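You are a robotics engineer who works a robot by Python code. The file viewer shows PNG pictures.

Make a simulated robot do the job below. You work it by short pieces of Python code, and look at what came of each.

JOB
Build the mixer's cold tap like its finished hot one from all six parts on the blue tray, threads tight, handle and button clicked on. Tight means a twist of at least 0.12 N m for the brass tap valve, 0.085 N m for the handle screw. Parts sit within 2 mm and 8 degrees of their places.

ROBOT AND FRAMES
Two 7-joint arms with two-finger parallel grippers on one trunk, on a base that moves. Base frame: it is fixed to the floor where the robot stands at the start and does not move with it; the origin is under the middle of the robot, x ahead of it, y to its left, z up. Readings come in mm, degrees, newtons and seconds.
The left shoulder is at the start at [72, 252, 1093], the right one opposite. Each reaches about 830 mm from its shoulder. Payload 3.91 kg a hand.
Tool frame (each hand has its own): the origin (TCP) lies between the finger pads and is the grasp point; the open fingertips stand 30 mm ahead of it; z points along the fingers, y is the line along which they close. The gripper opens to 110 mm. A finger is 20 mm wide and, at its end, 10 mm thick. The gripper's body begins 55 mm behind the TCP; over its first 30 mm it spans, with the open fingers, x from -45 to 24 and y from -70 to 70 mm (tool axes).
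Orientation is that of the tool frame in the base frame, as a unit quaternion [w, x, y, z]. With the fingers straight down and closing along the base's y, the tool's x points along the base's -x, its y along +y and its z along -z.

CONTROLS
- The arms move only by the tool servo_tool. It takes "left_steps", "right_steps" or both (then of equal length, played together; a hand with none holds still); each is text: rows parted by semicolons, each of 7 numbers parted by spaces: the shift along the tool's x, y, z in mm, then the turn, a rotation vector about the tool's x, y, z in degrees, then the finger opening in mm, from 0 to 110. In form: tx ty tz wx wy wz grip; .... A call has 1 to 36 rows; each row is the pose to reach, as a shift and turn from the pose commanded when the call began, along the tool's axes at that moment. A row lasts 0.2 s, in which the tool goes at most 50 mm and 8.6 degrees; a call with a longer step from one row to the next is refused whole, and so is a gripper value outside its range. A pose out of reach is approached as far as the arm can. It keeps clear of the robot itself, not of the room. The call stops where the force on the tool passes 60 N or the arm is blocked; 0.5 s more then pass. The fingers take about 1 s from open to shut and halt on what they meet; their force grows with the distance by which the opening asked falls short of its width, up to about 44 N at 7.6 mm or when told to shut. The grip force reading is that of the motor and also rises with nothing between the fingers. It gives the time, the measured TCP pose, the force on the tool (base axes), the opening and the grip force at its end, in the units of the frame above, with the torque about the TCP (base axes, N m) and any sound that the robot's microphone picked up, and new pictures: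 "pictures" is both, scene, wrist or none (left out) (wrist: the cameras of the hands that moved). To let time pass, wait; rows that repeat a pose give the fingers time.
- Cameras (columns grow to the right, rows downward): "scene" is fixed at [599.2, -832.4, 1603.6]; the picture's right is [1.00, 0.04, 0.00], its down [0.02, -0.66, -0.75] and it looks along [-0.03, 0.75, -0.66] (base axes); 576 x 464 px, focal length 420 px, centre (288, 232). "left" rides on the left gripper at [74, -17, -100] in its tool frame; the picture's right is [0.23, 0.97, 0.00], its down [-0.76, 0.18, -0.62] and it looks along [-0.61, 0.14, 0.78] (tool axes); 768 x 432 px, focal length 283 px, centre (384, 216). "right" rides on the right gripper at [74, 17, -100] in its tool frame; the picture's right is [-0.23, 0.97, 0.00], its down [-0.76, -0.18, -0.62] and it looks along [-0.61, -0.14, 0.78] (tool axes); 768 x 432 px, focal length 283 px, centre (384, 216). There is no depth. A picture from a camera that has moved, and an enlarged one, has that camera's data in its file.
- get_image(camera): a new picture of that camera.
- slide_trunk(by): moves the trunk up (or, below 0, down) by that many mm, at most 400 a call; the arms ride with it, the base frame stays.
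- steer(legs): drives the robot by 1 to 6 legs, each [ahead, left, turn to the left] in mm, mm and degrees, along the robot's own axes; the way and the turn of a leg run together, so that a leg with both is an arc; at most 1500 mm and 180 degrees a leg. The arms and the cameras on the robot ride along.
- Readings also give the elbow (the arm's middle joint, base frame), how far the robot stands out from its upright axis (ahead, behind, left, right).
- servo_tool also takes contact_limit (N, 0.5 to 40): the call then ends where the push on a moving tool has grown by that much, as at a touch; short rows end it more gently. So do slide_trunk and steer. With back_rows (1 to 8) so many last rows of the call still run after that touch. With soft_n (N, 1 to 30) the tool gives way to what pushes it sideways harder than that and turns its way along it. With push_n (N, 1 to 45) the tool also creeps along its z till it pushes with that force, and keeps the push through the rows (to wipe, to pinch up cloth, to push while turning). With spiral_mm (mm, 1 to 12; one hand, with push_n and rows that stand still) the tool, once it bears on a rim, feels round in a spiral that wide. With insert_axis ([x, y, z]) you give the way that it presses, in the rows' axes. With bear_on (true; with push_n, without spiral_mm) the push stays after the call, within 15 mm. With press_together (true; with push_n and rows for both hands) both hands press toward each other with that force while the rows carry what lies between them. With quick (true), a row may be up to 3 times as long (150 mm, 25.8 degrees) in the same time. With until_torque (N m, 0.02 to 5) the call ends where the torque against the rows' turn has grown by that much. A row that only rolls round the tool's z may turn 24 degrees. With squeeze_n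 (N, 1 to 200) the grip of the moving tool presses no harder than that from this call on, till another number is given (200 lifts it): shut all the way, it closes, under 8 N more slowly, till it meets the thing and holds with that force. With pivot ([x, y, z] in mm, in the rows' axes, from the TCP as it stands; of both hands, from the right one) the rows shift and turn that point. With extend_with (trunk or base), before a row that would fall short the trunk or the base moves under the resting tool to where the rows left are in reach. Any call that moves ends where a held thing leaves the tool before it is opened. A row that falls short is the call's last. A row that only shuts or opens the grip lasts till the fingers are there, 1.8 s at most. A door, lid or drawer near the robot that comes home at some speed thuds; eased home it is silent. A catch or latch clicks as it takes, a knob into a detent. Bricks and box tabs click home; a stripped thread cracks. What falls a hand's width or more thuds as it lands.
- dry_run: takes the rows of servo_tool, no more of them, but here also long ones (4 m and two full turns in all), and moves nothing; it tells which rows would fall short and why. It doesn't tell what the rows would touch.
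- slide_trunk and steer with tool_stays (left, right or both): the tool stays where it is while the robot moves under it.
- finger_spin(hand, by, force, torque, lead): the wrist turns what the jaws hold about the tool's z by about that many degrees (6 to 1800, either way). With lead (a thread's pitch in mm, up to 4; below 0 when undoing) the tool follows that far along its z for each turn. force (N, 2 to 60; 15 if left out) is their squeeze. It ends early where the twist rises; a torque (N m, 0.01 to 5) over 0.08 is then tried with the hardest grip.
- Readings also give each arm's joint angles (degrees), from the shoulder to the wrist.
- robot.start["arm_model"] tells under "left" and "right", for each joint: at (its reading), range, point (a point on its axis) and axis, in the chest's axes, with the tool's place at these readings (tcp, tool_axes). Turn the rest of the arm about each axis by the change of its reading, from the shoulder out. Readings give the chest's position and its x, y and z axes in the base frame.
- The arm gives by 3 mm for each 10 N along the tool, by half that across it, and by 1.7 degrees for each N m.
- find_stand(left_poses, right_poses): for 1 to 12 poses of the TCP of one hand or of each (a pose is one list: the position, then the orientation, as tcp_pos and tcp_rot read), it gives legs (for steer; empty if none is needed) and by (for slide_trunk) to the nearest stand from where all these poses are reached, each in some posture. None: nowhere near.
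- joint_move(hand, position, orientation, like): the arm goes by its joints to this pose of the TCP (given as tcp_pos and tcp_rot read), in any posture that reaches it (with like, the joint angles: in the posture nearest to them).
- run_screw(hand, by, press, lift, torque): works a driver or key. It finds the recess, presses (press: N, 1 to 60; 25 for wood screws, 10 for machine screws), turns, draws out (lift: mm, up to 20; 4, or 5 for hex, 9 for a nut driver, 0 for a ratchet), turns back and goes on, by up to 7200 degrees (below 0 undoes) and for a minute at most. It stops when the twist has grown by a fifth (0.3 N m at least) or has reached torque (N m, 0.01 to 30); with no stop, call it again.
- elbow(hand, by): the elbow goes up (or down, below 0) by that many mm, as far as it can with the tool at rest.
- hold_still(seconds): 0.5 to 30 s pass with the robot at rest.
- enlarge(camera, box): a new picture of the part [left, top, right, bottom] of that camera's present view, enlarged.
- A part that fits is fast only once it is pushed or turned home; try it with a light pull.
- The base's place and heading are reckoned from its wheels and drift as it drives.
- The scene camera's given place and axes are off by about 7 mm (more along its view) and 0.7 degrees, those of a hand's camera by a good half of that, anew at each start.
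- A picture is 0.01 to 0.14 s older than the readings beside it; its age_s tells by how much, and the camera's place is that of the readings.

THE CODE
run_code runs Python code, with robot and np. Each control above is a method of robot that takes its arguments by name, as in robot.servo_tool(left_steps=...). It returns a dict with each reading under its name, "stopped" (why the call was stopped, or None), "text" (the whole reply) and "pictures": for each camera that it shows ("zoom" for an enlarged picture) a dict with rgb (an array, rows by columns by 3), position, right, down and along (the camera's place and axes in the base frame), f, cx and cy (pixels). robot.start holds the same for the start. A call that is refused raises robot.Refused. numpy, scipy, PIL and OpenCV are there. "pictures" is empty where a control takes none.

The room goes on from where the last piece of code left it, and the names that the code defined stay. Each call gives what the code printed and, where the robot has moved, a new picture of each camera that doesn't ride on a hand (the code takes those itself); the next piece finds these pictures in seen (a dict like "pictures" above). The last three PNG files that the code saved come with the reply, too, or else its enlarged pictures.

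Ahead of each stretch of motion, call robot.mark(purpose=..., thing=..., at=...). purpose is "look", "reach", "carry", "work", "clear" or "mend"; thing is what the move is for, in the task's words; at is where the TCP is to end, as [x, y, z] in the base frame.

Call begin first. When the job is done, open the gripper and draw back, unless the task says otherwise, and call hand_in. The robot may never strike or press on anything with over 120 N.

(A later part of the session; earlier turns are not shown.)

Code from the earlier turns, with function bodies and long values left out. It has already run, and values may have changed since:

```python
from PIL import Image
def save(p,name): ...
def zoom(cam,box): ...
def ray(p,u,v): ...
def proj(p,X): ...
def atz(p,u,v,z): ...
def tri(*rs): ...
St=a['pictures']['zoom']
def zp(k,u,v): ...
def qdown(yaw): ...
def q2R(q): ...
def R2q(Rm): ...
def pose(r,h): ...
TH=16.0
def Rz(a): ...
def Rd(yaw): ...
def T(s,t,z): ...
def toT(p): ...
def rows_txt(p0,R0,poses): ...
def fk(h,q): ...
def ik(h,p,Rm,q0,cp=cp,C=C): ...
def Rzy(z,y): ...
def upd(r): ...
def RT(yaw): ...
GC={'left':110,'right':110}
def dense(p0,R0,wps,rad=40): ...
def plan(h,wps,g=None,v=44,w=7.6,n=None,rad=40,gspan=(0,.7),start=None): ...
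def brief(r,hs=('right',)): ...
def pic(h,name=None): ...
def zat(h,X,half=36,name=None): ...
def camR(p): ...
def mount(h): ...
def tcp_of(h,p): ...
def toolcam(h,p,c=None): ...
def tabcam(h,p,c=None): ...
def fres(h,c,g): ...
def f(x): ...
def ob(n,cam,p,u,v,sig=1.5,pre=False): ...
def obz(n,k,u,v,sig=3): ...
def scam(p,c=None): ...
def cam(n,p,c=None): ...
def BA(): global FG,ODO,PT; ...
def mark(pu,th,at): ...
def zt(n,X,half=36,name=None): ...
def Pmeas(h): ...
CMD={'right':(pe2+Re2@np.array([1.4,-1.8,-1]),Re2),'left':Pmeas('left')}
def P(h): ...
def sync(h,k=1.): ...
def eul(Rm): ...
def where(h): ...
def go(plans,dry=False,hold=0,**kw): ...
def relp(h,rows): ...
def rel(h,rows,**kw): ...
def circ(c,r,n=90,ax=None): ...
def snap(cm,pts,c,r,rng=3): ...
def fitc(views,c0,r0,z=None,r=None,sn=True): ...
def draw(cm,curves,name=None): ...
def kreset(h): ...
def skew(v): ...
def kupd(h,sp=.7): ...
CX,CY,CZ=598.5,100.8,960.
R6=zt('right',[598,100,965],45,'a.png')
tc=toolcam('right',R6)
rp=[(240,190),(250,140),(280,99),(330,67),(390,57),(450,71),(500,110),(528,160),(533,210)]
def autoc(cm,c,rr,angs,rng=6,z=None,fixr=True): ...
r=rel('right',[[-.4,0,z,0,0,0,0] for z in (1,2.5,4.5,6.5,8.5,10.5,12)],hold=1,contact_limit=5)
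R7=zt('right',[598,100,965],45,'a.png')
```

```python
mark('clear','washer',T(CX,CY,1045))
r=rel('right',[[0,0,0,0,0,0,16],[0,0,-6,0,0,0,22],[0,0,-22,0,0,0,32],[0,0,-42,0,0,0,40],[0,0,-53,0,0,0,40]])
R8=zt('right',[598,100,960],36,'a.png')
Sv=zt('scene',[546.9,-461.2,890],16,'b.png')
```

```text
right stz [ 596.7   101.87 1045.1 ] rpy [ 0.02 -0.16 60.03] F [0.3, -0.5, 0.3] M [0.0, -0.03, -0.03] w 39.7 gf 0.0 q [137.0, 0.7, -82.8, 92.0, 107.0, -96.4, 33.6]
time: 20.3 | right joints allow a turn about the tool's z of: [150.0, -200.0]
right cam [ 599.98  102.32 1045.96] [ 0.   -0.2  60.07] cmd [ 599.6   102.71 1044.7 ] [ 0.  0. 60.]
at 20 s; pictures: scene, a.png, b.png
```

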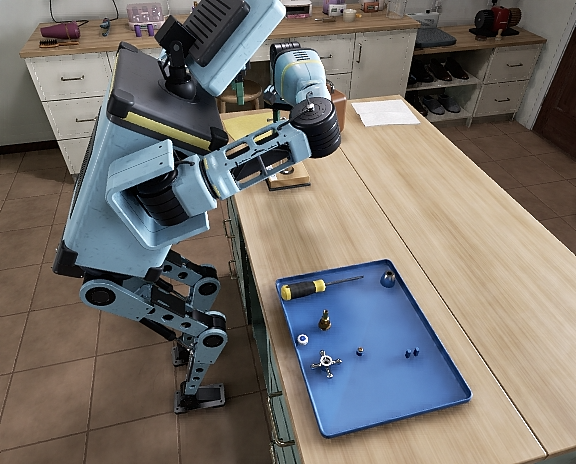

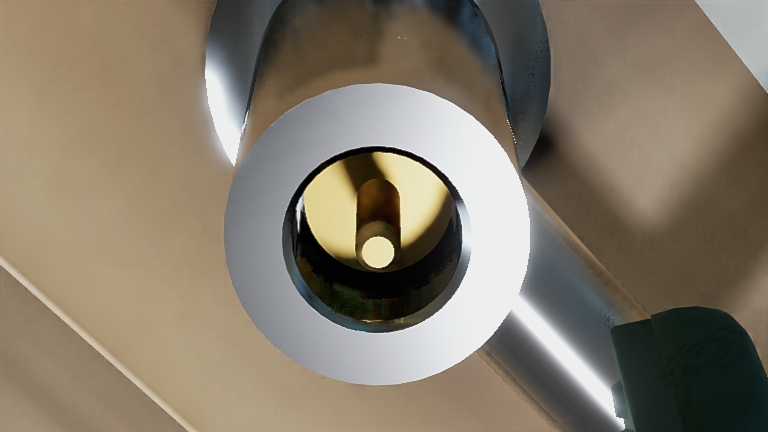

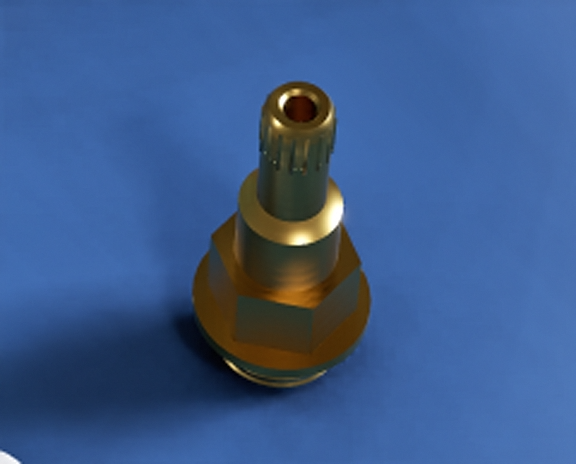

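```python
x=autoc(cam('right',R8),[598.5,100.8,960],17,range(0,360,12),rng=14)
cv_=scam(Sv);V=PT['valve']
def onaxis(cm,u,v,xy):
    o,d=ray(cm,u,v);k=(np.array(xy[:2])-o[:2])@d[:2]/(d[:2]@d[:2]);return o+k*d
print('stem top',onaxis(cam('right',R8),378,252,x),'disc',onaxis(cam('right',R8),378,198,x))
for z in (880,882,884,886):
    print(z,[(np.round(np.linalg.norm((atz(cv_,*uv,z)-V)[:2]),1),np.round(np.degrees(np.arctan2(*(atz(cv_,*uv,z)-V)[1::-1])))) for uv in [(211,235),(236,297),(313,306),(361,264)]])
for z in (870,872,874,876):
    print(z,[(np.round(np.linalg.norm((atz(cv_,*uv,z)-V)[:2]),1),np.round(np.degrees(np.arctan2(*(atz(cv_,*uv,z)-V)[1::-1])))) for uv in [(234,341),(309,353),(358,310)]])
print('flange',onaxis(cv_,281,300,V),'neck',onaxis(cv_,290,207,V),'top',onaxis(cv_,299,107,V))
for z in (860,862,864): print(np.linalg.norm((atz(cv_,278,388,z)-V)[:2]))
```

```text
circle [598.66 100.25 963.52  17.  ] rms 0.82
circle [598.69  99.96 964.89  17.  ] rms 0.34
stem top [598.65  99.99 969.95] disc [598.69  99.96 953.78]
880 [(np.float64(12.0), np.float64(134.0)), (np.float64(8.5), np.float64(-160.0)), (np.float64(7.4), np.float64(-71.0)), (np.float64(11.5), np.float64(-7.0))]
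882 [(np.float64(11.4), np.float64(141.0)), (np.float64(9.6), np.float64(-154.0)), (np.float64(8.5), np.float64(-78.0)), (np.float64(11.2), np.float64(-15.0))]
884 [(np.float64(11.1), np.float64(149.0)), (np.float64(10.7), np.float64(-148.0)), (np.float64(9.8), np.float64(-83.0)), (np.float64(11.1), np.float64(-23.0))]
886 [(np.float64(10.9), np.float64(157.0)), (np.float64(12.0), np.float64(-144.0)), (np.float64(11.1), np.float64(-87.0)), (np.float64(11.2), np.float64(-31.0))]
870 [(np.float64(8.6), np.float64(-157.0)), (np.float64(8.2), np.float64(-75.0)), (np.float64(11.7), np.float64(-11.0))]
872 [(np.float64(9.7), np.float64(-151.0)), (np.float64(9.4), np.float64(-80.0)), (np.float64(11.4), np.float64(-19.0))]
874 [(np.float64(10.8), np.float64(-146.0)), (np.float64(10.7), np.float64(-85.0)), (np.float64(11.4), np.float64(-26.0))]
876 [(np.float64(12.1), np.float64(-142.0)), (np.float64(12.0), np.float64(-88.0)), (np.float64(11.6), np.float64(-34.0))]
flange [ 546.97 -461.3   873.  ] neck [ 546.91 -461.27  895.04] top [ 546.75 -461.21  917.94]
6.147752483740909
7.581451386276674
9.020134133571895
at 20 s; pictures: none, as the robot has not moved
```

```python
x=fitc([(cam('right',R8),[(224,232),(377,83),(530,232),(377,385),(269,126),(485,126),(269,340),(485,340)])],[598,100,960],17,r=17)
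print('stem top',onaxis(cam('right',R8),378,252,x),'disc',onaxis(cam('right',R8),378,198,x))
kreset('right');kupd('right')
pr=plan('right',[(T(552,-420,1010),RT(36)),(T(V[0],V[1],975),RT(34)),(T(V[0],V[1],918),RT(34))],rad=50)
if go({'right':pr},dry=True):
    mark('reach','brass tap valve',T(V[0],V[1],906))
    r=go({'right':pr},hold=2)
    R9=zt('right',[V[0],V[1],895],54,'a.png')
```

```text
circle [600.67 101.94 959.93  17.  ] rms 0.03
stem top [600.6  102.01 962.67] disc [600.63 101.97 945.84]
cmd est [ 598.73  102.28 1045.27] [ 0.   -0.06 60.02]
dry: every row is in reach
right stz [ 545.07 -460.9   914.1 ] rpy [ 0.   0.  33.8] F [0.1, -1.0, 0.8] M [-0.01, 0.02, -0.01] w 39.7 gf 0.1 q [123.4, 97.9, -90.4, 122.9, 91.1, -92.5, -8.6]
time: 24.3 | right joints allow a turn about the tool's z of: [180.0, -160.0]
right cam [ 546.07 -460.3   913.29] [ 0.05  0.15 34.1 ] cmd [ 546.86 -461.25  918.  ] [ 0.  0. 34.]
at 24 s; pictures: scene, a.png
```

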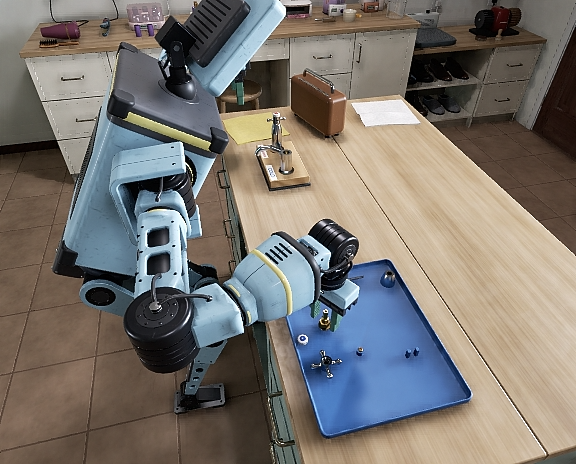

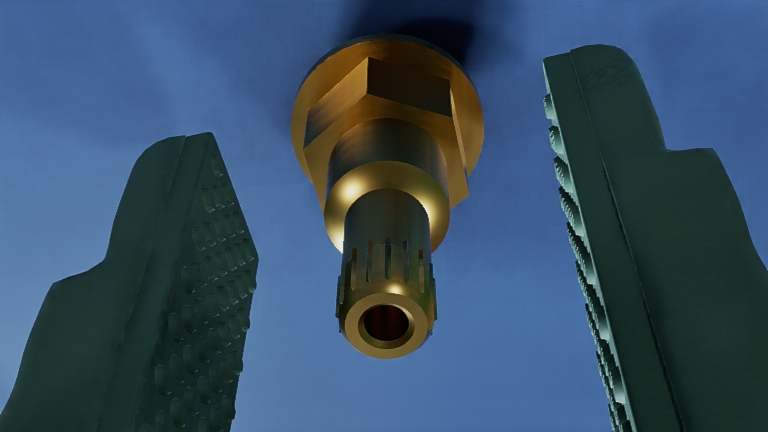

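```python
tc=toolcam('right',R9)
fl=[(291,125),(300,88),(330,56),(385,39),(440,52),(472,85),(484,125),(478,160),(297,160)]
for z in (38,40,42): fitc([(tc,fl)],[0,0,40],13,z=z)
for z in (-6,-4.5,-3): print('top',atz(tc,386,325,z))
for z in (27,29,31): print('hex top',[atz(tc,*uv,z) for uv in [(304,148),(366,93),(452,116),(469,197)]])
for z in (38,40): print('hex bot',[atz(tc,*uv,z) for uv in [(308,113),(369,57),(450,80)]])
```

```text
circle [ 0.56 -0.48 38.   12.86] rms 0.03
circle [-0.42 -0.73 40.   13.05] rms 0.04
circle [-1.39 -0.97 42.   13.23] rms 0.04
top [ 1.09 -0.34 -6.  ]
top [ 0.02 -0.61 -4.5 ]
top [-1.05 -0.88 -3.  ]
hex top [array([ 6.27, -9.7 , 27.  ]), array([11.57, -0.45, 27.  ]), array([ 6.27,  8.97, 27.  ]), array([-5.22,  8.84, 27.  ])]
hex top [array([  5.3 , -10.11,  29.  ]), array([10.68, -0.71, 29.  ]), array([ 5.3 ,  8.86, 29.  ]), array([-6.38,  8.72, 29.  ])]
hex top [array([  4.33, -10.52,  31.  ]), array([ 9.79, -0.98, 31.  ]), array([ 4.33,  8.74, 31.  ]), array([-7.53,  8.6 , 31.  ])]
hex bot [array([  5.7 , -10.03,  38.  ]), array([11.35, -0.32, 38.  ]), array([ 5.93,  9.09, 38.  ])]
hex bot [array([  4.8 , -10.41,  40.  ]), array([10.53, -0.57, 40.  ]), array([ 5.03,  8.99, 40.  ])]
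at 24 s; pictures: none, as the robot has not moved
```

```python
r=rel('right',[[0,0,2,0,0,0,34],[0,0,5,0,0,0,28],[0,0,8,0,0,0,25],[0,0,10,0,0,0,25],[0,0,10.5,0,0,0,25],[0,0,10.5,0,0,0,0]],squeeze_n=30)
R10=zt('right',[V[0],V[1],895],54,'a.png')
```

```text
right stz [ 545.97 -461.78  907.2 ] rpy [-0.06  0.15 34.05] F [0.0, -0.1, -0.2] M [0.01, -0.01, -0.02] w 18.5 gf 26.3 q [122.5, 98.1, -91.0, 122.8, 90.3, -91.2, -8.9]
time: 26.4 | right joints allow a turn about the tool's z of: [180.0, -160.0]
right cam [ 546.82 -462.36  905.77] [ 0.03  0.09 33.99] cmd [ 546.86 -461.25  907.5 ] [ 0.  0. 34.]
at 26 s; pictures: scene, a.png
```

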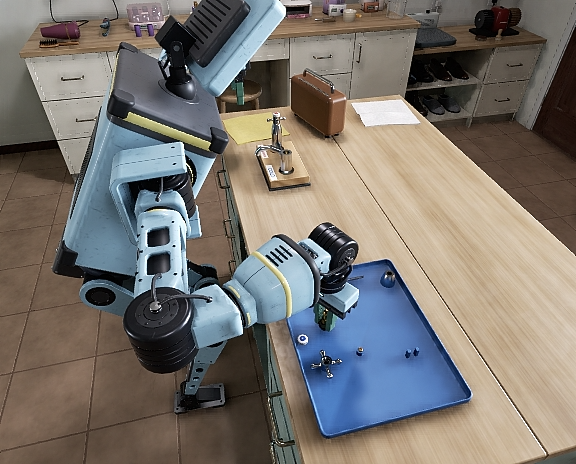

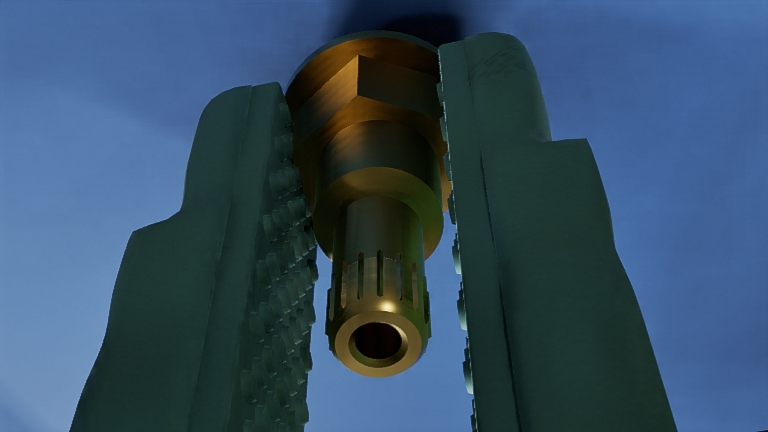

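```python
kupd('right')
pr=plan('right',[(T(V[0],V[1],985),RT(34)),(T(585,-30,1050),RT(80)),(T(CX,CY,1050),RT(90)),(T(CX,CY,1020),RT(90))],rad=50)
if go({'right':pr},dry=True):
    mark('carry','brass tap valve',T(CX,CY,1001))
    r=go({'right':pr},hold=4)
    R11=zt('right',[598,100,975],54,'a.png');L11=zt('left',[598,100,972],54,'b.png')
```

```text
cmd est [ 546.55 -461.6   906.91] [ 0.03  0.01 33.99]
dry: every row is in reach
right stz [ 596.21   99.83 1021.3 ] rpy [-0.05  0.25 89.85] F [-0.3, -0.4, -1.3] M [0.0, -0.01, 0.01] w 18.5 gf 26.0 q [134.1, 1.1, -83.9, 94.2, 104.4, -95.3, 4.9]
time: 30.9 | right joints allow a turn about the tool's z of: [180.0, -170.0]
right cam [ 597.04   99.25 1018.59] [ 0.05  0.23 89.97] cmd [ 598.5  100.8 1020. ] [ 0.  0. 90.]
at 31 s; pictures: scene, a.png, b.png
```

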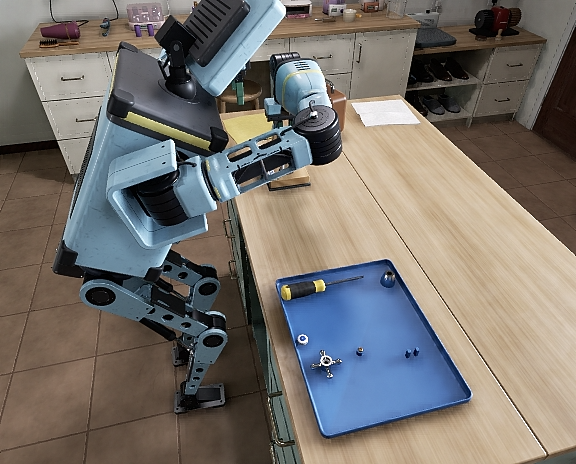

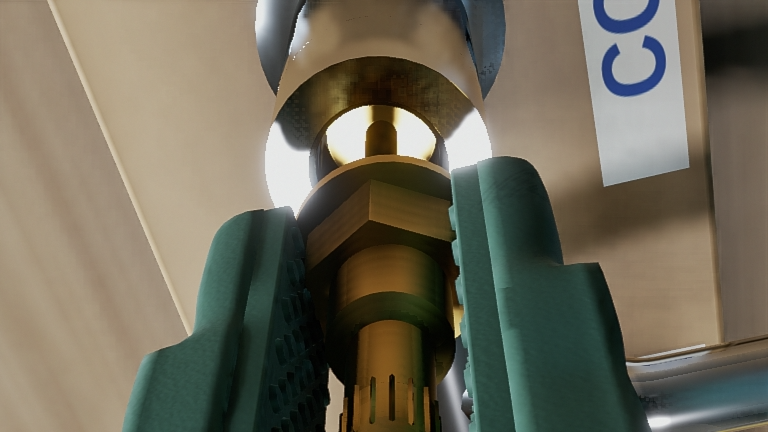

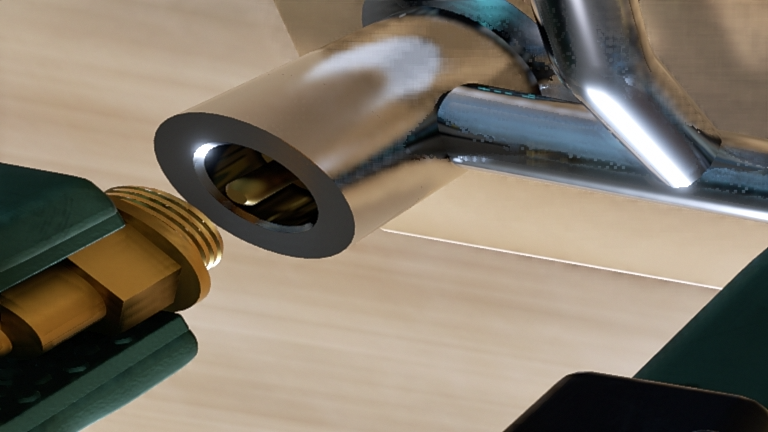

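```python
tc=toolcam('right',R11)
xr=fitc([(tc,[(265,165),(271,130),(290,96),(330,66),(380,56),(425,66),(465,97),(488,135),(270,198)])],[0,0,60],17,r=17)
t10=toolcam('right',R10)
xf=fitc([(t10,[(288,88),(305,65),(335,45),(375,37),(410,41),(436,53)])],[0,0,32],13,r=13)
for z in (-12.5,-11.5,-10.5):print(atz(t10,378,343,z),atz(t10,357,95,z+33.3),atz(t10,359,54,z+43.7),atz(tc,371,179,z+43.7))
cl=cam('left',L11);print(proj(cl,[[606,102,z] for z in (977,978,987)]))
Lz=zt('left',[598,100,982],20,'b.png')
```

```text
circle [-1.51 -1.87 60.35 17.  ] rms 0.05
circle [ 1.5   1.01 25.89 13.  ] rms 0.08
[ -0.4    0.14 -12.5 ] [10.04  0.13 20.8 ] [10.34  0.3  31.2 ] [10.21  0.27 31.2 ]
[ -1.19  -0.04 -11.5 ] [ 9.56 -0.01 21.8 ] [ 9.9   0.18 32.2 ] [ 9.77  0.15 32.2 ]
[ -1.97  -0.23 -10.5 ] [ 9.08 -0.14 22.8 ] [ 9.46  0.06 33.2 ] [ 9.33  0.03 33.2 ]
[[206.84 263.85]
 [202.15 266.62]
 [158.42 292.45]]
at 31 s; pictures: b.png
```

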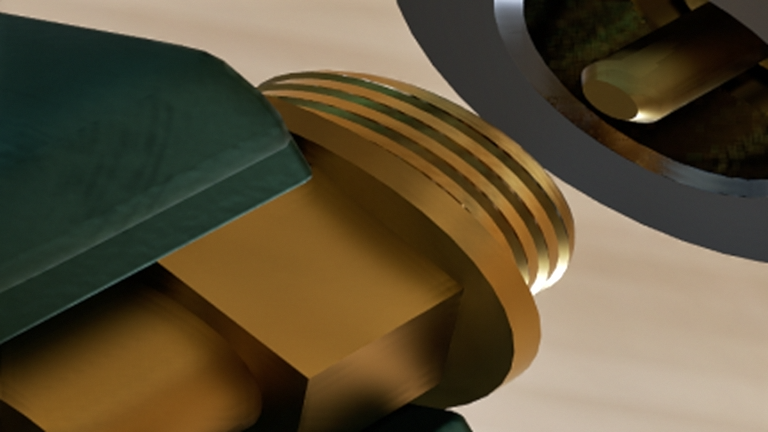

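```python
r=rel('right',[[-.3,-1,2,0,0,0,0],[-.5,-1.9,5,0,0,0,0],[-.5,-1.9,8.5,0,0,0,0],[-.5,-1.9,11.5,0,0,0,0],[-.5,-1.9,13,0,0,0,0]],contact_limit=5)
R12=zt('right',[598,100,970],54,'a.png');L12=zt('left',[598,100,968],36,'b.png')
```

```text
right stz [ 598.01   99.94 1007.  ] rpy [-0.05  0.25 89.85] F [0.2, 0.2, -0.6] M [-0.03, 0.0, 0.01] w 18.5 gf 26.2 q [132.8, 1.1, -84.9, 94.4, 103.0, -94.4, 4.8]
time: 32.2 | right joints allow a turn about the tool's z of: [180.0, -170.0]
right cam [ 598.83  100.14 1006.2 ] [ 0.06  0.14 89.94] cmd [ 600.4  101.3 1007. ] [ 0.  0. 90.]
at 32 s; pictures: scene, a.png, b.png
```

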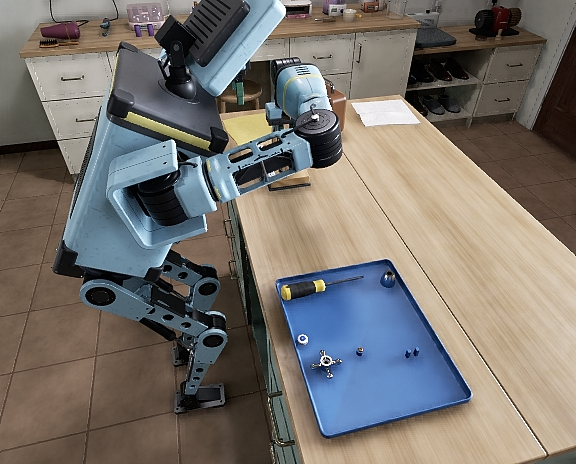

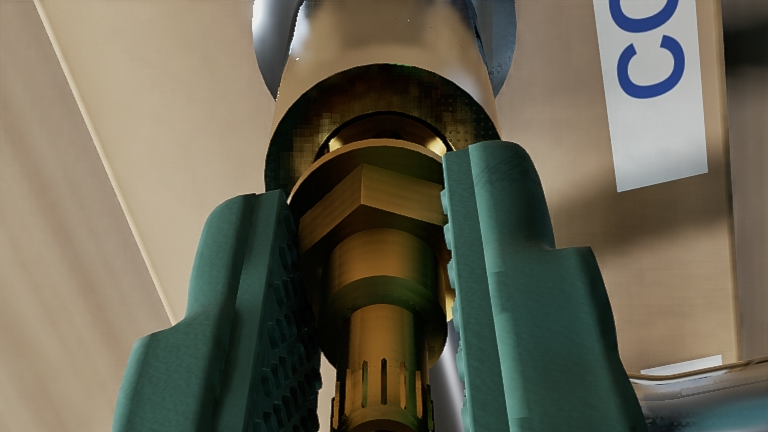

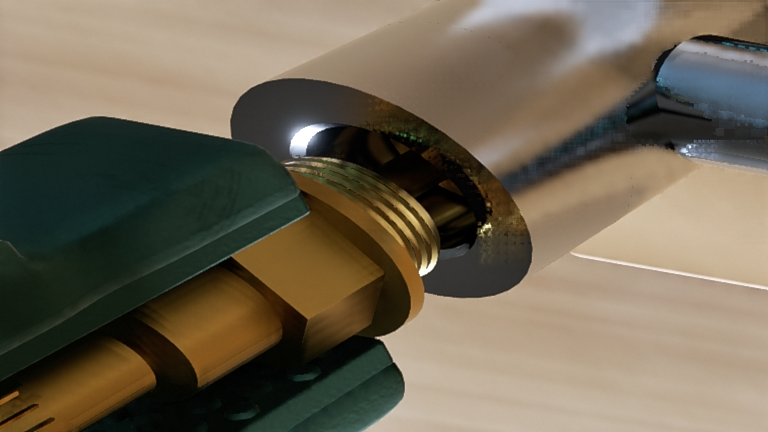

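```python
tc=toolcam('right',R12)
xr=fitc([(tc,[(264,180),(270,143),(292,105),(332,74),(385,63),(430,72),(470,98),(496,130)])],[0,0,47],17,r=17)
dx,dy=xr[0]+1.0,xr[1]-.1;print(dx,dy)
if abs(dx)<1.2 and abs(dy)<1.2:
    r=rel('right',[[dx*.7,dy*.7,z,0,0,0,0] for z in np.arange(1.5,13,1.5)],contact_limit=5)
    R13=zt('right',[598,100,970],54,'a.png');L13=zt('left',[598,100,968],36,'b.png')
```

```text
circle [-0.59  0.69 47.18 17.  ] rms 0.03
0.40710026858299087 0.5920369770875163
right stz [598.53  99.58 999.5 ] rpy [ 0.11  0.23 89.94] F [-2.5, -0.2, -0.2] M [-0.03, 0.04, 0.01] w 18.5 gf 25.8 q [132.1, 1.3, -85.3, 94.9, 102.4, -93.9, 4.9]
time: 33.9 | right joints allow a turn about the tool's z of: [180.0, -170.0] | stopped in row 6 (right hand): the force on the tool changed by as much as was asked; the commanded pose now lies on the row's line, as far along as the tool got
right cam [ 599.9    99.54 1000.08] [ 0.2   0.21 90.03] cmd [599.22  99.56 999.79] [ 0.16  0.22 89.99]
at 34 s; pictures: scene, a.png, b.png
```

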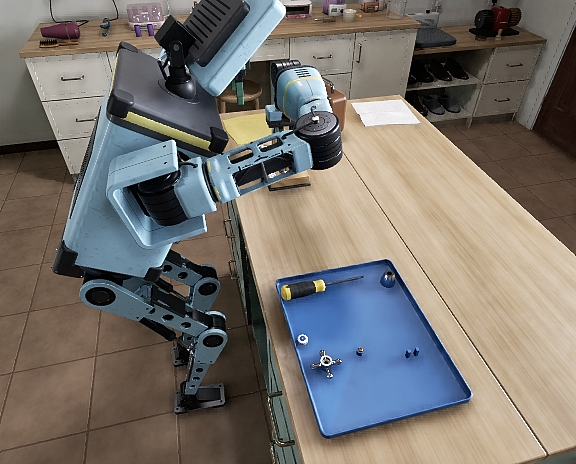

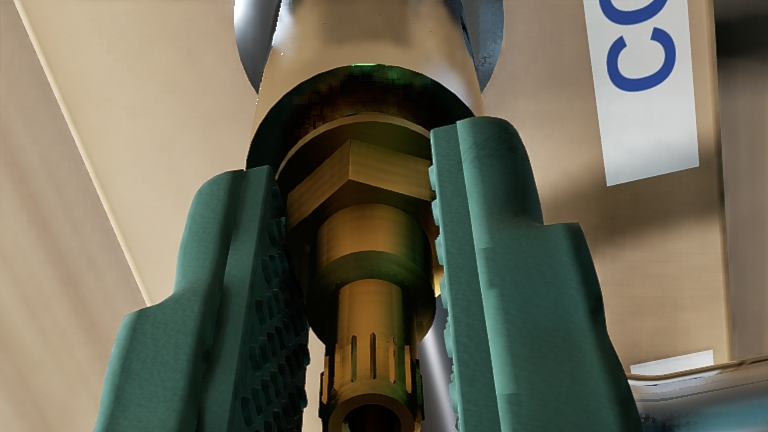

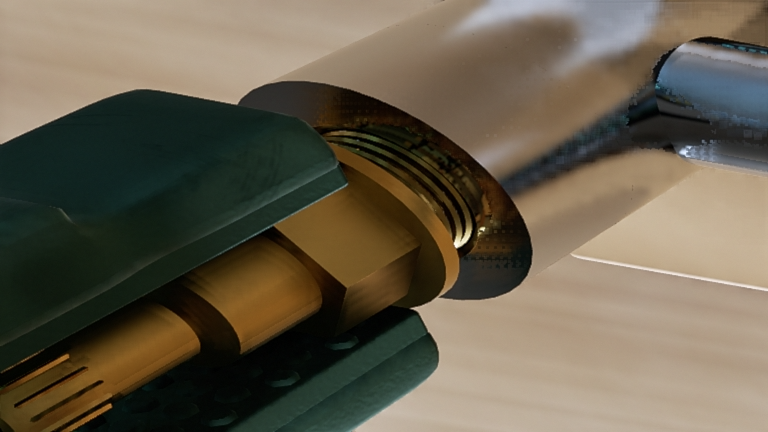

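```python
mark('work','brass tap valve',T(CX,CY,994))
r=rel('right',[[0,0,0,0,0,a,0] for a in (4,14,30,50,70,90,110,128,142,150)],push_n=5,pivot=[-1,0,0],until_torque=.2)
R14=zt('right',[598,100,970],54,'a.png');L14=zt('left',[598,100,968],36,'b.png')
```

```text
right stz [ 597.79  102.08 1000.  ] rpy [  0.06   0.15 -59.9 ] F [-2.0, 0.9, 4.0] M [-0.09, 0.03, 0.02] w 18.5 gf 25.6 q [138.4, 1.2, -91.8, 94.8, 108.1, -87.0, 153.0]
time: 36.4 | right joints allow a turn about the tool's z of: [20.0, -320.0]
right cam [599.61 102.77 998.81] [ -0.02   0.23 -59.8 ] cmd [598.7  102.43 999.4 ] [  0.02   0.19 -59.85]
at 36 s; pictures: scene, a.png, b.png
```

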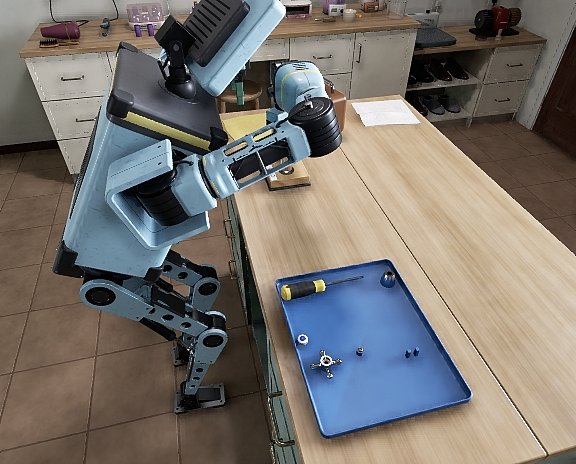

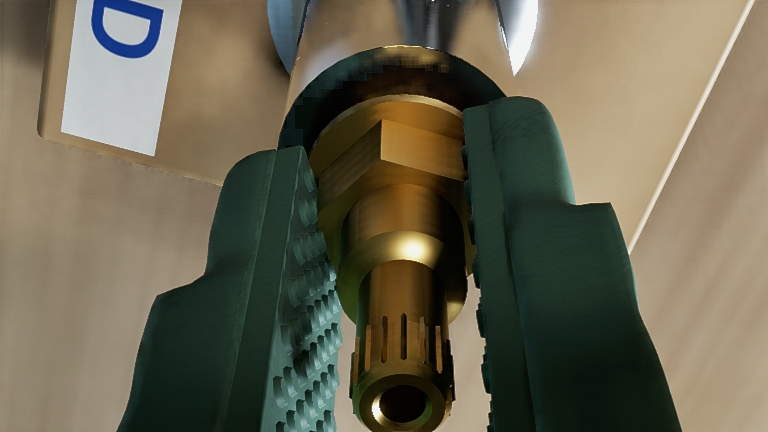

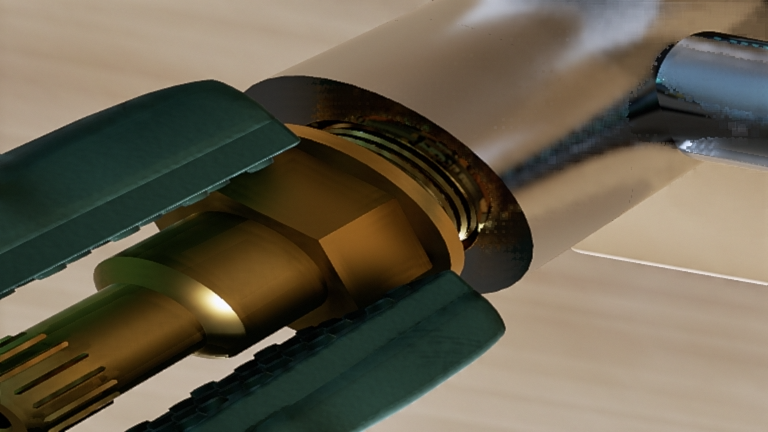

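```python
r=rel('right',[[0,0,-.5,0,0,0,29]]+[[-1.2,-.3,-1,0,0,-a,29] for a in (10,32,55,78,101,124,147,168,180)],squeeze_n=200)
r=upd(robot.finger_spin(hand='right',by=720,force=15,torque=.2,lead=1.5));brief(r);sync('right');where('right')
R15=zt('right',[598,100,980],54,'a.png');L15=zt('left',[598,100,968],36,'b.png')
```

```text
right stz [598.51 100.94 998.8 ] rpy [ -0.21  -0.09 119.84] F [0.3, 0.5, 0.6] M [-0.01, 0.02, -0.03] w 28.8 gf 0.1 q [127.8, 0.7, -81.1, 94.9, 98.3, -98.1, -24.2]
time: 39.7 | right joints allow a turn about the tool's z of: [200.0, -140.0]
right cam [600.38 101.57 998.41] [ -0.04  -0.08 120.08] cmd [ 599.05  101.24 1000.4 ] [ -0.02  -0.19 120.15]
right stz [598.41 100.97 995.9 ] rpy [ -0.12  -0.3  -60.92] F [0.6, 0.6, 0.2] M [-0.01, 0.0, -0.02] w 29.6 gf 0.0 q [112.3, -3.9, -66.0, 95.0, 83.5, -115.3, 157.0]
time: 66.8 | fingers rolled: 720.0 | strokes: 5
right cam [599.21  99.78 995.6 ] [ -0.16  -0.27 -60.78] cmd [598.81 100.37 995.75] [ -0.14  -0.28 -60.85]
at 67 s; pictures: scene, a.png, b.png
```

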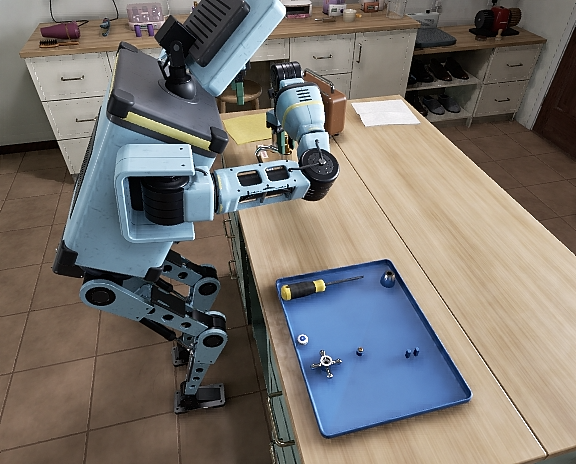

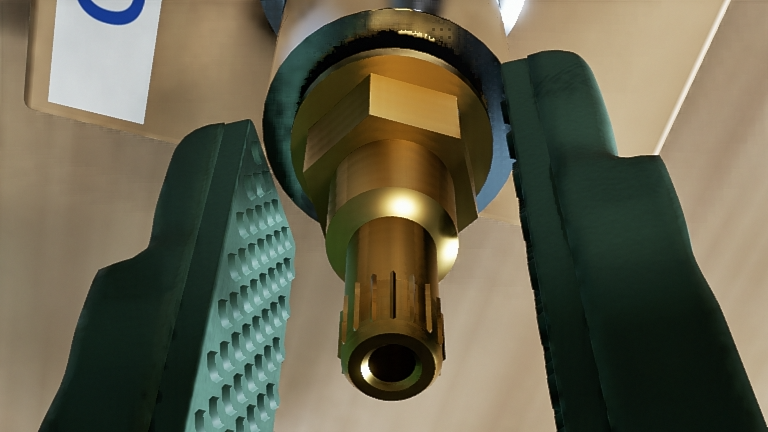

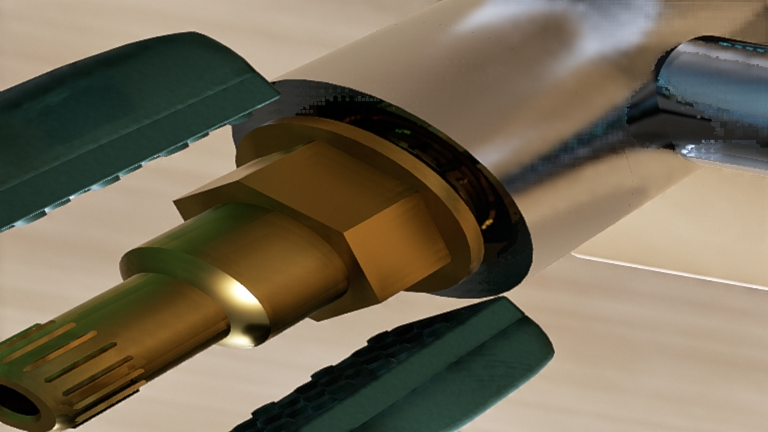

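```python
tc=toolcam('right',R15)
xf=fitc([(tc,[(291,135),(300,100),(330,70),(390,49),(445,61),(478,92),(492,135),(486,175),(298,175)])],[0,0,32],13,r=13)
xr=fitc([(tc,[(262,125),(275,75),(315,32),(390,8),(455,25),(495,60),(270,170),(295,205),(505,175)])],[0,0,36],17,r=17)
print(onaxis(cam('left',L13),345,288,[CX+3,CY]),[atz(cam('left',L15),342,234,z) for z in (974,975,976)],[atz(cam('left',L14),317,240,z) for z in (977,978,979)])
r=upd(robot.finger_spin(hand='right',by=900,force=15,torque=.22,lead=1.5));brief(r);sync('right');where('right')
R16=zt('right',[598,100,980],54,'a.png');L16=zt('left',[598,100,975],36,'b.png')
```

```text
circle [ 1.96  0.38 29.93 13.  ] rms 0.16
circle [ 0.3  -0.04 36.67 17.  ] rms 0.05
[604.83 103.43 973.37] [array([595.07, 107.78, 974.  ]), array([594.19, 108.94, 975.  ]), array([593.3 , 110.11, 976.  ])] [array([594.92, 107.14, 977.  ]), array([594.02, 108.33, 978.  ]), array([593.12, 109.51, 979.  ])]
right stz [597.51 101.43 991.8 ] rpy [  0.12  -0.11 157.58] F [-0.8, -0.6, 0.9] M [-0.02, 0.0, 0.01] w 29.6 gf 0.1 q [114.0, -2.8, -68.3, 95.3, 85.4, -112.4, -61.4]
time: 101.4 | fingers rolled: 561.0 | strokes: 6 | stopped: the twist at the wrist rose to the torque asked for
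right cam [599.59 100.52 991.96] [  0.07  -0.06 157.61] cmd [598.55 100.98 991.88] [  0.1   -0.08 157.59]
at 101 s; pictures: scene, a.png, b.png
```

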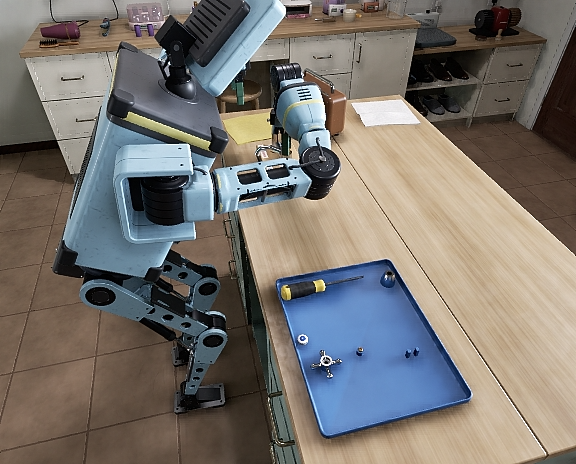

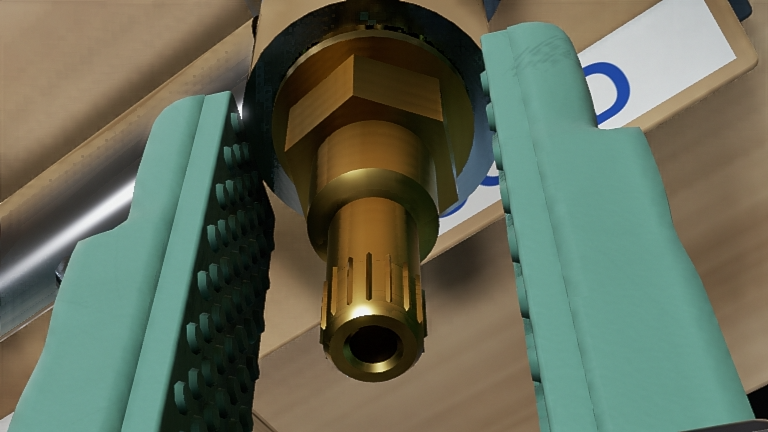

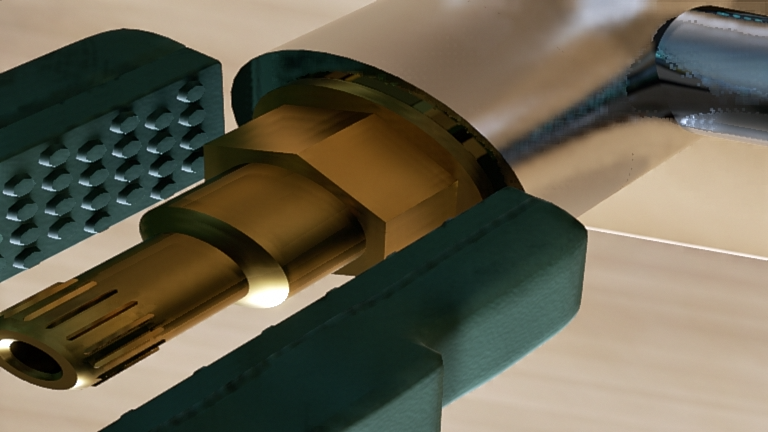

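```python
print('valve top',tri(ray(cam('right',R16),373,348),ray(cam('left',L16),37,363)))
tc=toolcam('right',R16)
xr=fitc([(tc,[(245,110),(252,65),(283,22),(330,-2+4),(445,17),(475,50),(275,190),(295,210),(450,207)])],[0,0,32],17,r=17)
print(onaxis(tc,373,348,xr),onaxis(cam('left',L16),37,363,[598.7,100.5]))
Ss=zt('scene',[729.4,-374,880],16);Sha=zt('scene',[522,-550.5,876],20);Sb=zt('scene',[493,-484,870],10);Ssc=zt('scene',[597.8,-537.6,872],8)
Image.fromarray(np.vstack([np.hstack([Ss['rgb'],Sha['rgb']]),np.hstack([Sb['rgb'],Ssc['rgb']])])).save('c.png')
Lz=zt('left',[598,100,962],18);Image.fromarray((255*(Lz['rgb']/255.)**.6).astype(np.uint8)).save('b.png')
```

```text
valve top (array([ 599.55,  100.28, 1005.85]), [0.11, 0.11])
circle [-0.6  -0.37 33.95 17.  ] rms 0.17
[ -0.68  -0.03 -12.9 ] [ 599.05  100.76 1006.25]
at 101 s; pictures: c.png, b.png
```

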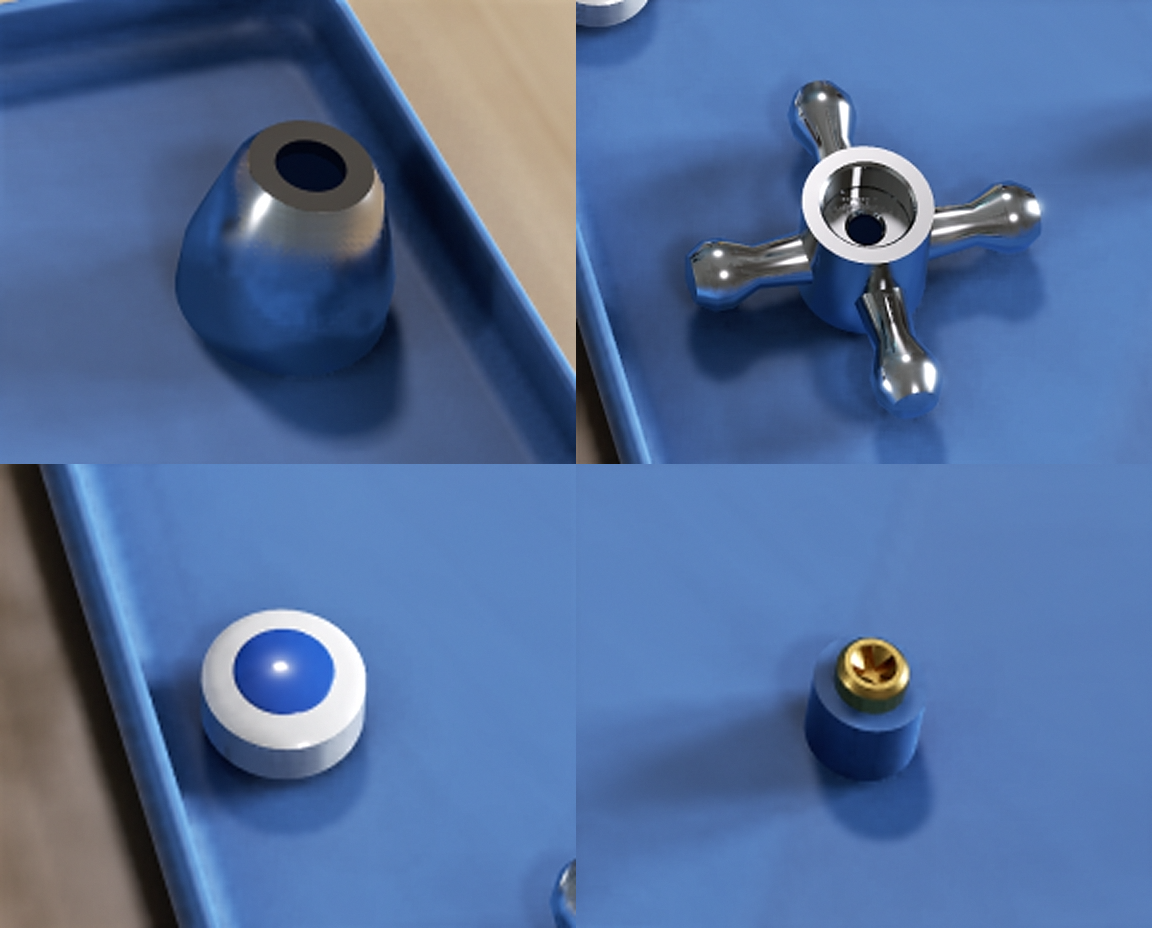

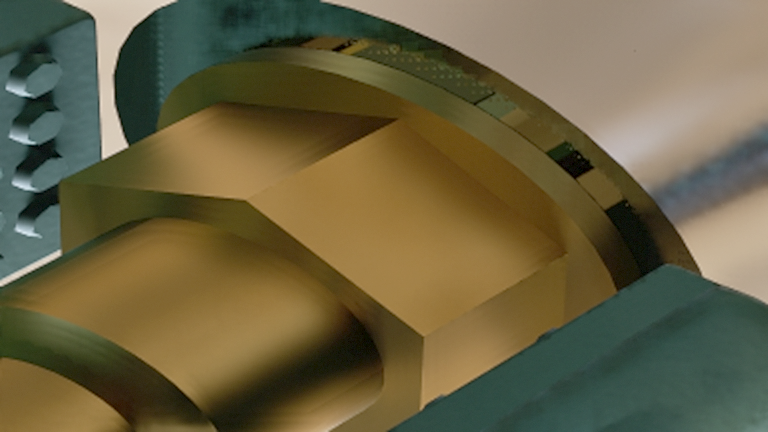

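```python
print([atz(scam(St),*uv,874) for uv in [(52,70),(320,22),(520,355),(168,445),(345,62)]])
SH=PT['shroud'];GC['right']=30;kreset('right')
p0=toT(P('right')[0])
pr=plan('right',[(T(p0[0],p0[1],1075),RT(157.6)),(T(SH[0]-5,SH[1]+25,990),RT(14)),(T(SH[0],SH[1],960),RT(10)),(T(SH[0],SH[1],918),RT(10))],g=52,rad=30,gspan=(.1,.6))
print(len(pr))
if go({'right':pr},dry=True):
    mark('reach','shroud',T(SH[0],SH[1],897))
    r=go({'right':pr},hold=1)
    R17=zt('right',[SH[0],SH[1],880],54,'a.png')
    L17=zt('left',[598,100,985],45,'b.png')
```

```text
[array([ 474.35, -312.71,  874.  ]), array([ 758.19, -311.47,  874.  ]), array([ 759.24, -681.31,  874.  ]), array([ 477.81, -682.67,  874.  ]), array([ 759.3 , -369.41,  874.  ])]
26
dry: every row is in reach
right stz [ 728.22 -372.56  920.2 ] rpy [-0.14 -0.09  9.77] F [0.6, 0.2, 0.3] M [0.0, -0.03, -0.02] w 52.6 gf 0.0 q [127.9, 62.1, -97.7, 94.0, 93.4, -88.7, 22.2]
time: 106.9 | right joints allow a turn about the tool's z of: [150.0, -190.0]
right cam [ 729.24 -373.21  918.58] [-0.06 -0.05  9.78] cmd [ 729.38 -374.07  918.  ] [ 0.  0. 10.]
at 107 s; pictures: scene, a.png, b.png
```

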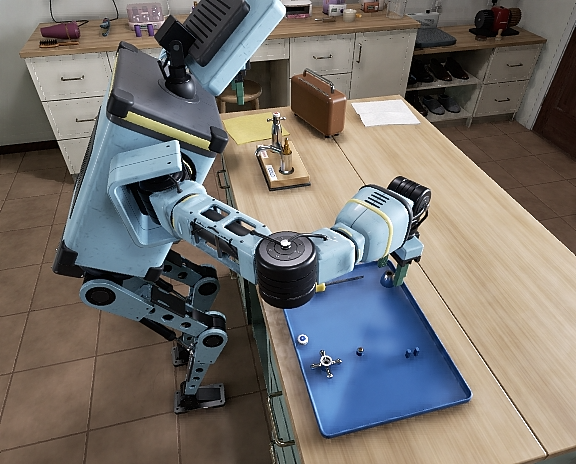

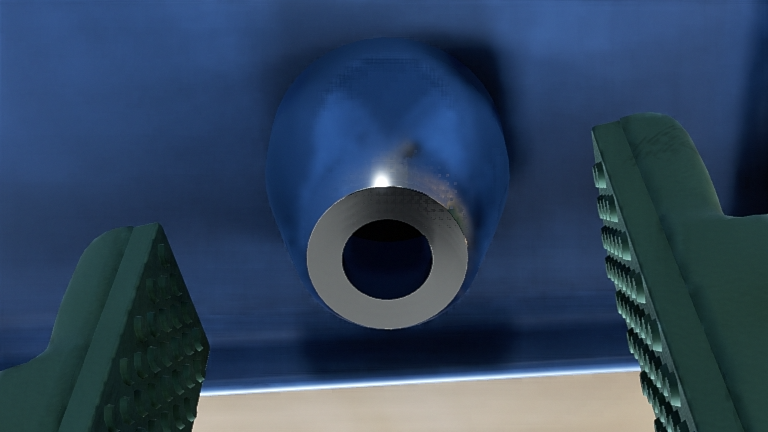

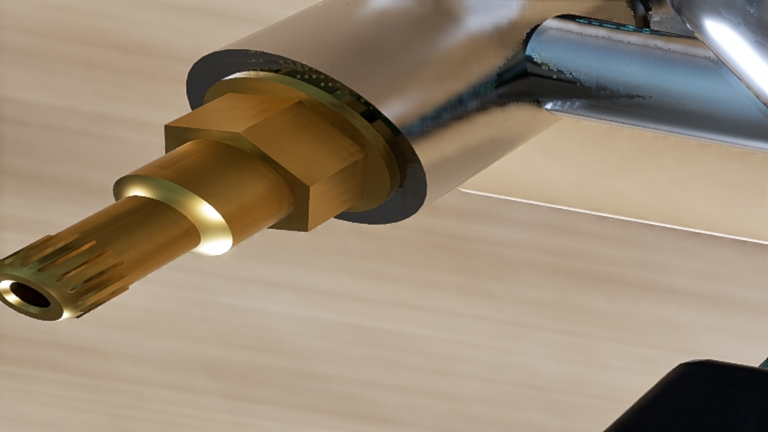

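```python
shR=[(307,257),(330,207),(387,186),(445,207),(468,257),(445,307),(387,328),(330,307)]
shS=[(249,160),(262,131),(302,121),(350,135),(374,170),(360,201),(320,212),(270,196)]
x=fitc([(cam('right',R17),shR),(scam(Ss),shS)],SH,11)
x2=fitc([(toolcam('right',R17),shR)],[0,0,23],11,r=x[3])
fitc([(toolcam('right',R17),[(342,259),(387,219),(432,259),(387,299),(355,231),(419,287)])],[0,0,23],6,z=x2[2])
for z in (861,863,865): print(z,np.linalg.norm((atz(scam(Ss),290,377,z)-x[:3])[:2]),np.linalg.norm((atz(cam('right',R17),388,37,z)-x[:3])[:2]))
```

```text
circle [ 729.61 -373.3   894.4    10.05] rms 0.66
circle [-0.03 -0.09 25.82 10.05] rms 0.04
circle [ 0.01 -0.07 25.82  5.69] rms 0.02
861 15.365206718376342 17.352101904095626
863 17.14010875948294 18.025615919724572
865 18.93316006865211 18.699131226442486
at 107 s; pictures: none, as the robot has not moved
```

```python
r=rel('right',[[0,0,3,0,0,0,48],[0,0,9,0,0,0,44],[0,0,15,0,0,0,40],[0,0,19,0,0,0,40],[0,0,21.5,0,0,0,40],[0,0,22,0,0,0,40],[0,0,22,0,0,0,0]],squeeze_n=15)
R18=zt('right',[SH[0],SH[1],885],54,'a.png')
```

```text
right stz [ 727.09 -375.04  895.9 ] rpy [-0.03 -0.11  9.77] F [1.1, 0.3, -0.4] M [0.01, -0.01, -0.02] w 34.0 gf 12.5 q [125.3, 62.4, -98.1, 94.3, 92.0, -86.1, 22.2]
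time: 109.0 | right joints allow a turn about the tool's z of: [150.0, -190.0]
right cam [ 727.7  -374.52  894.35] [-0.05 -0.1   9.75] cmd [ 729.38 -374.07  896.  ] [ 0.  0. 10.]
at 109 s; pictures: scene, a.png
```

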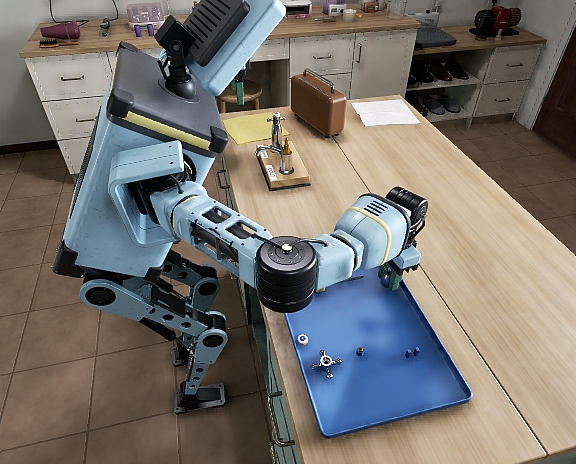

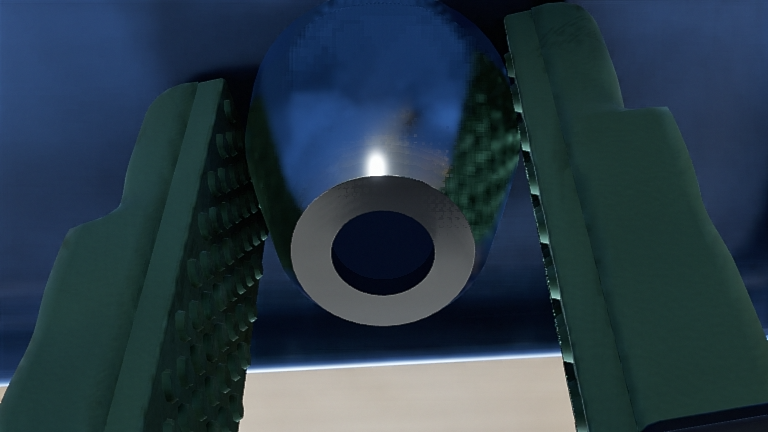

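```python
xs=fitc([(toolcam('right',R18),[(291,250),(317,197),(383,175),(449,197),(476,250),(449,303),(383,326),(317,303)])],[0,0,2],10,r=10)
kupd('right');CX,CY=598.9,100.7
off=Rz(-TH)@RT(45)@np.array([xs[0],xs[1],0]);tx,ty=CX-off[0]+1,CY-off[1]+1
pr=plan('right',[(T(728.5,-374.5,970),RT(10)),(T(tx+25,ty-110,1080),RT(40)),(T(tx,ty,1080),RT(45)),(T(tx,ty,1047),RT(45))],rad=50)
if go({'right':pr},dry=True):
    mark('carry','shroud',T(CX,CY,992))
    r=go({'right':pr},hold=2)
    R19=zt('right',[598,100,1000],72,'a.png');L19=zt('left',[598,100,1000],54,'b.png');R19z=zt('right',[598,100,965],36,'c.png')
```

```text
circle [-1.46  0.    1.35 10.  ] rms 0.05
cmd est [ 727.7  -374.64  895.34] [ 0.02 -0.02  9.87]
dry: every row is in reach
right stz [ 601.78  101.46 1046.4 ] rpy [ 0.16  0.04 44.83] F [-0.4, 0.0, 0.0] M [-0.02, 0.0, 0.02] w 33.5 gf 12.9 q [141.6, 1.1, -87.8, 91.2, 111.5, -91.9, 46.3]
time: 112.9 | right joints allow a turn about the tool's z of: [140.0, -220.0]
right cam [ 602.77  102.15 1046.04] [ 0.12 -0.06 44.93] cmd [ 598.87  100.67 1047.  ] [ 0.  0. 45.]
at 113 s; pictures: scene, a.png, b.png, c.png
```

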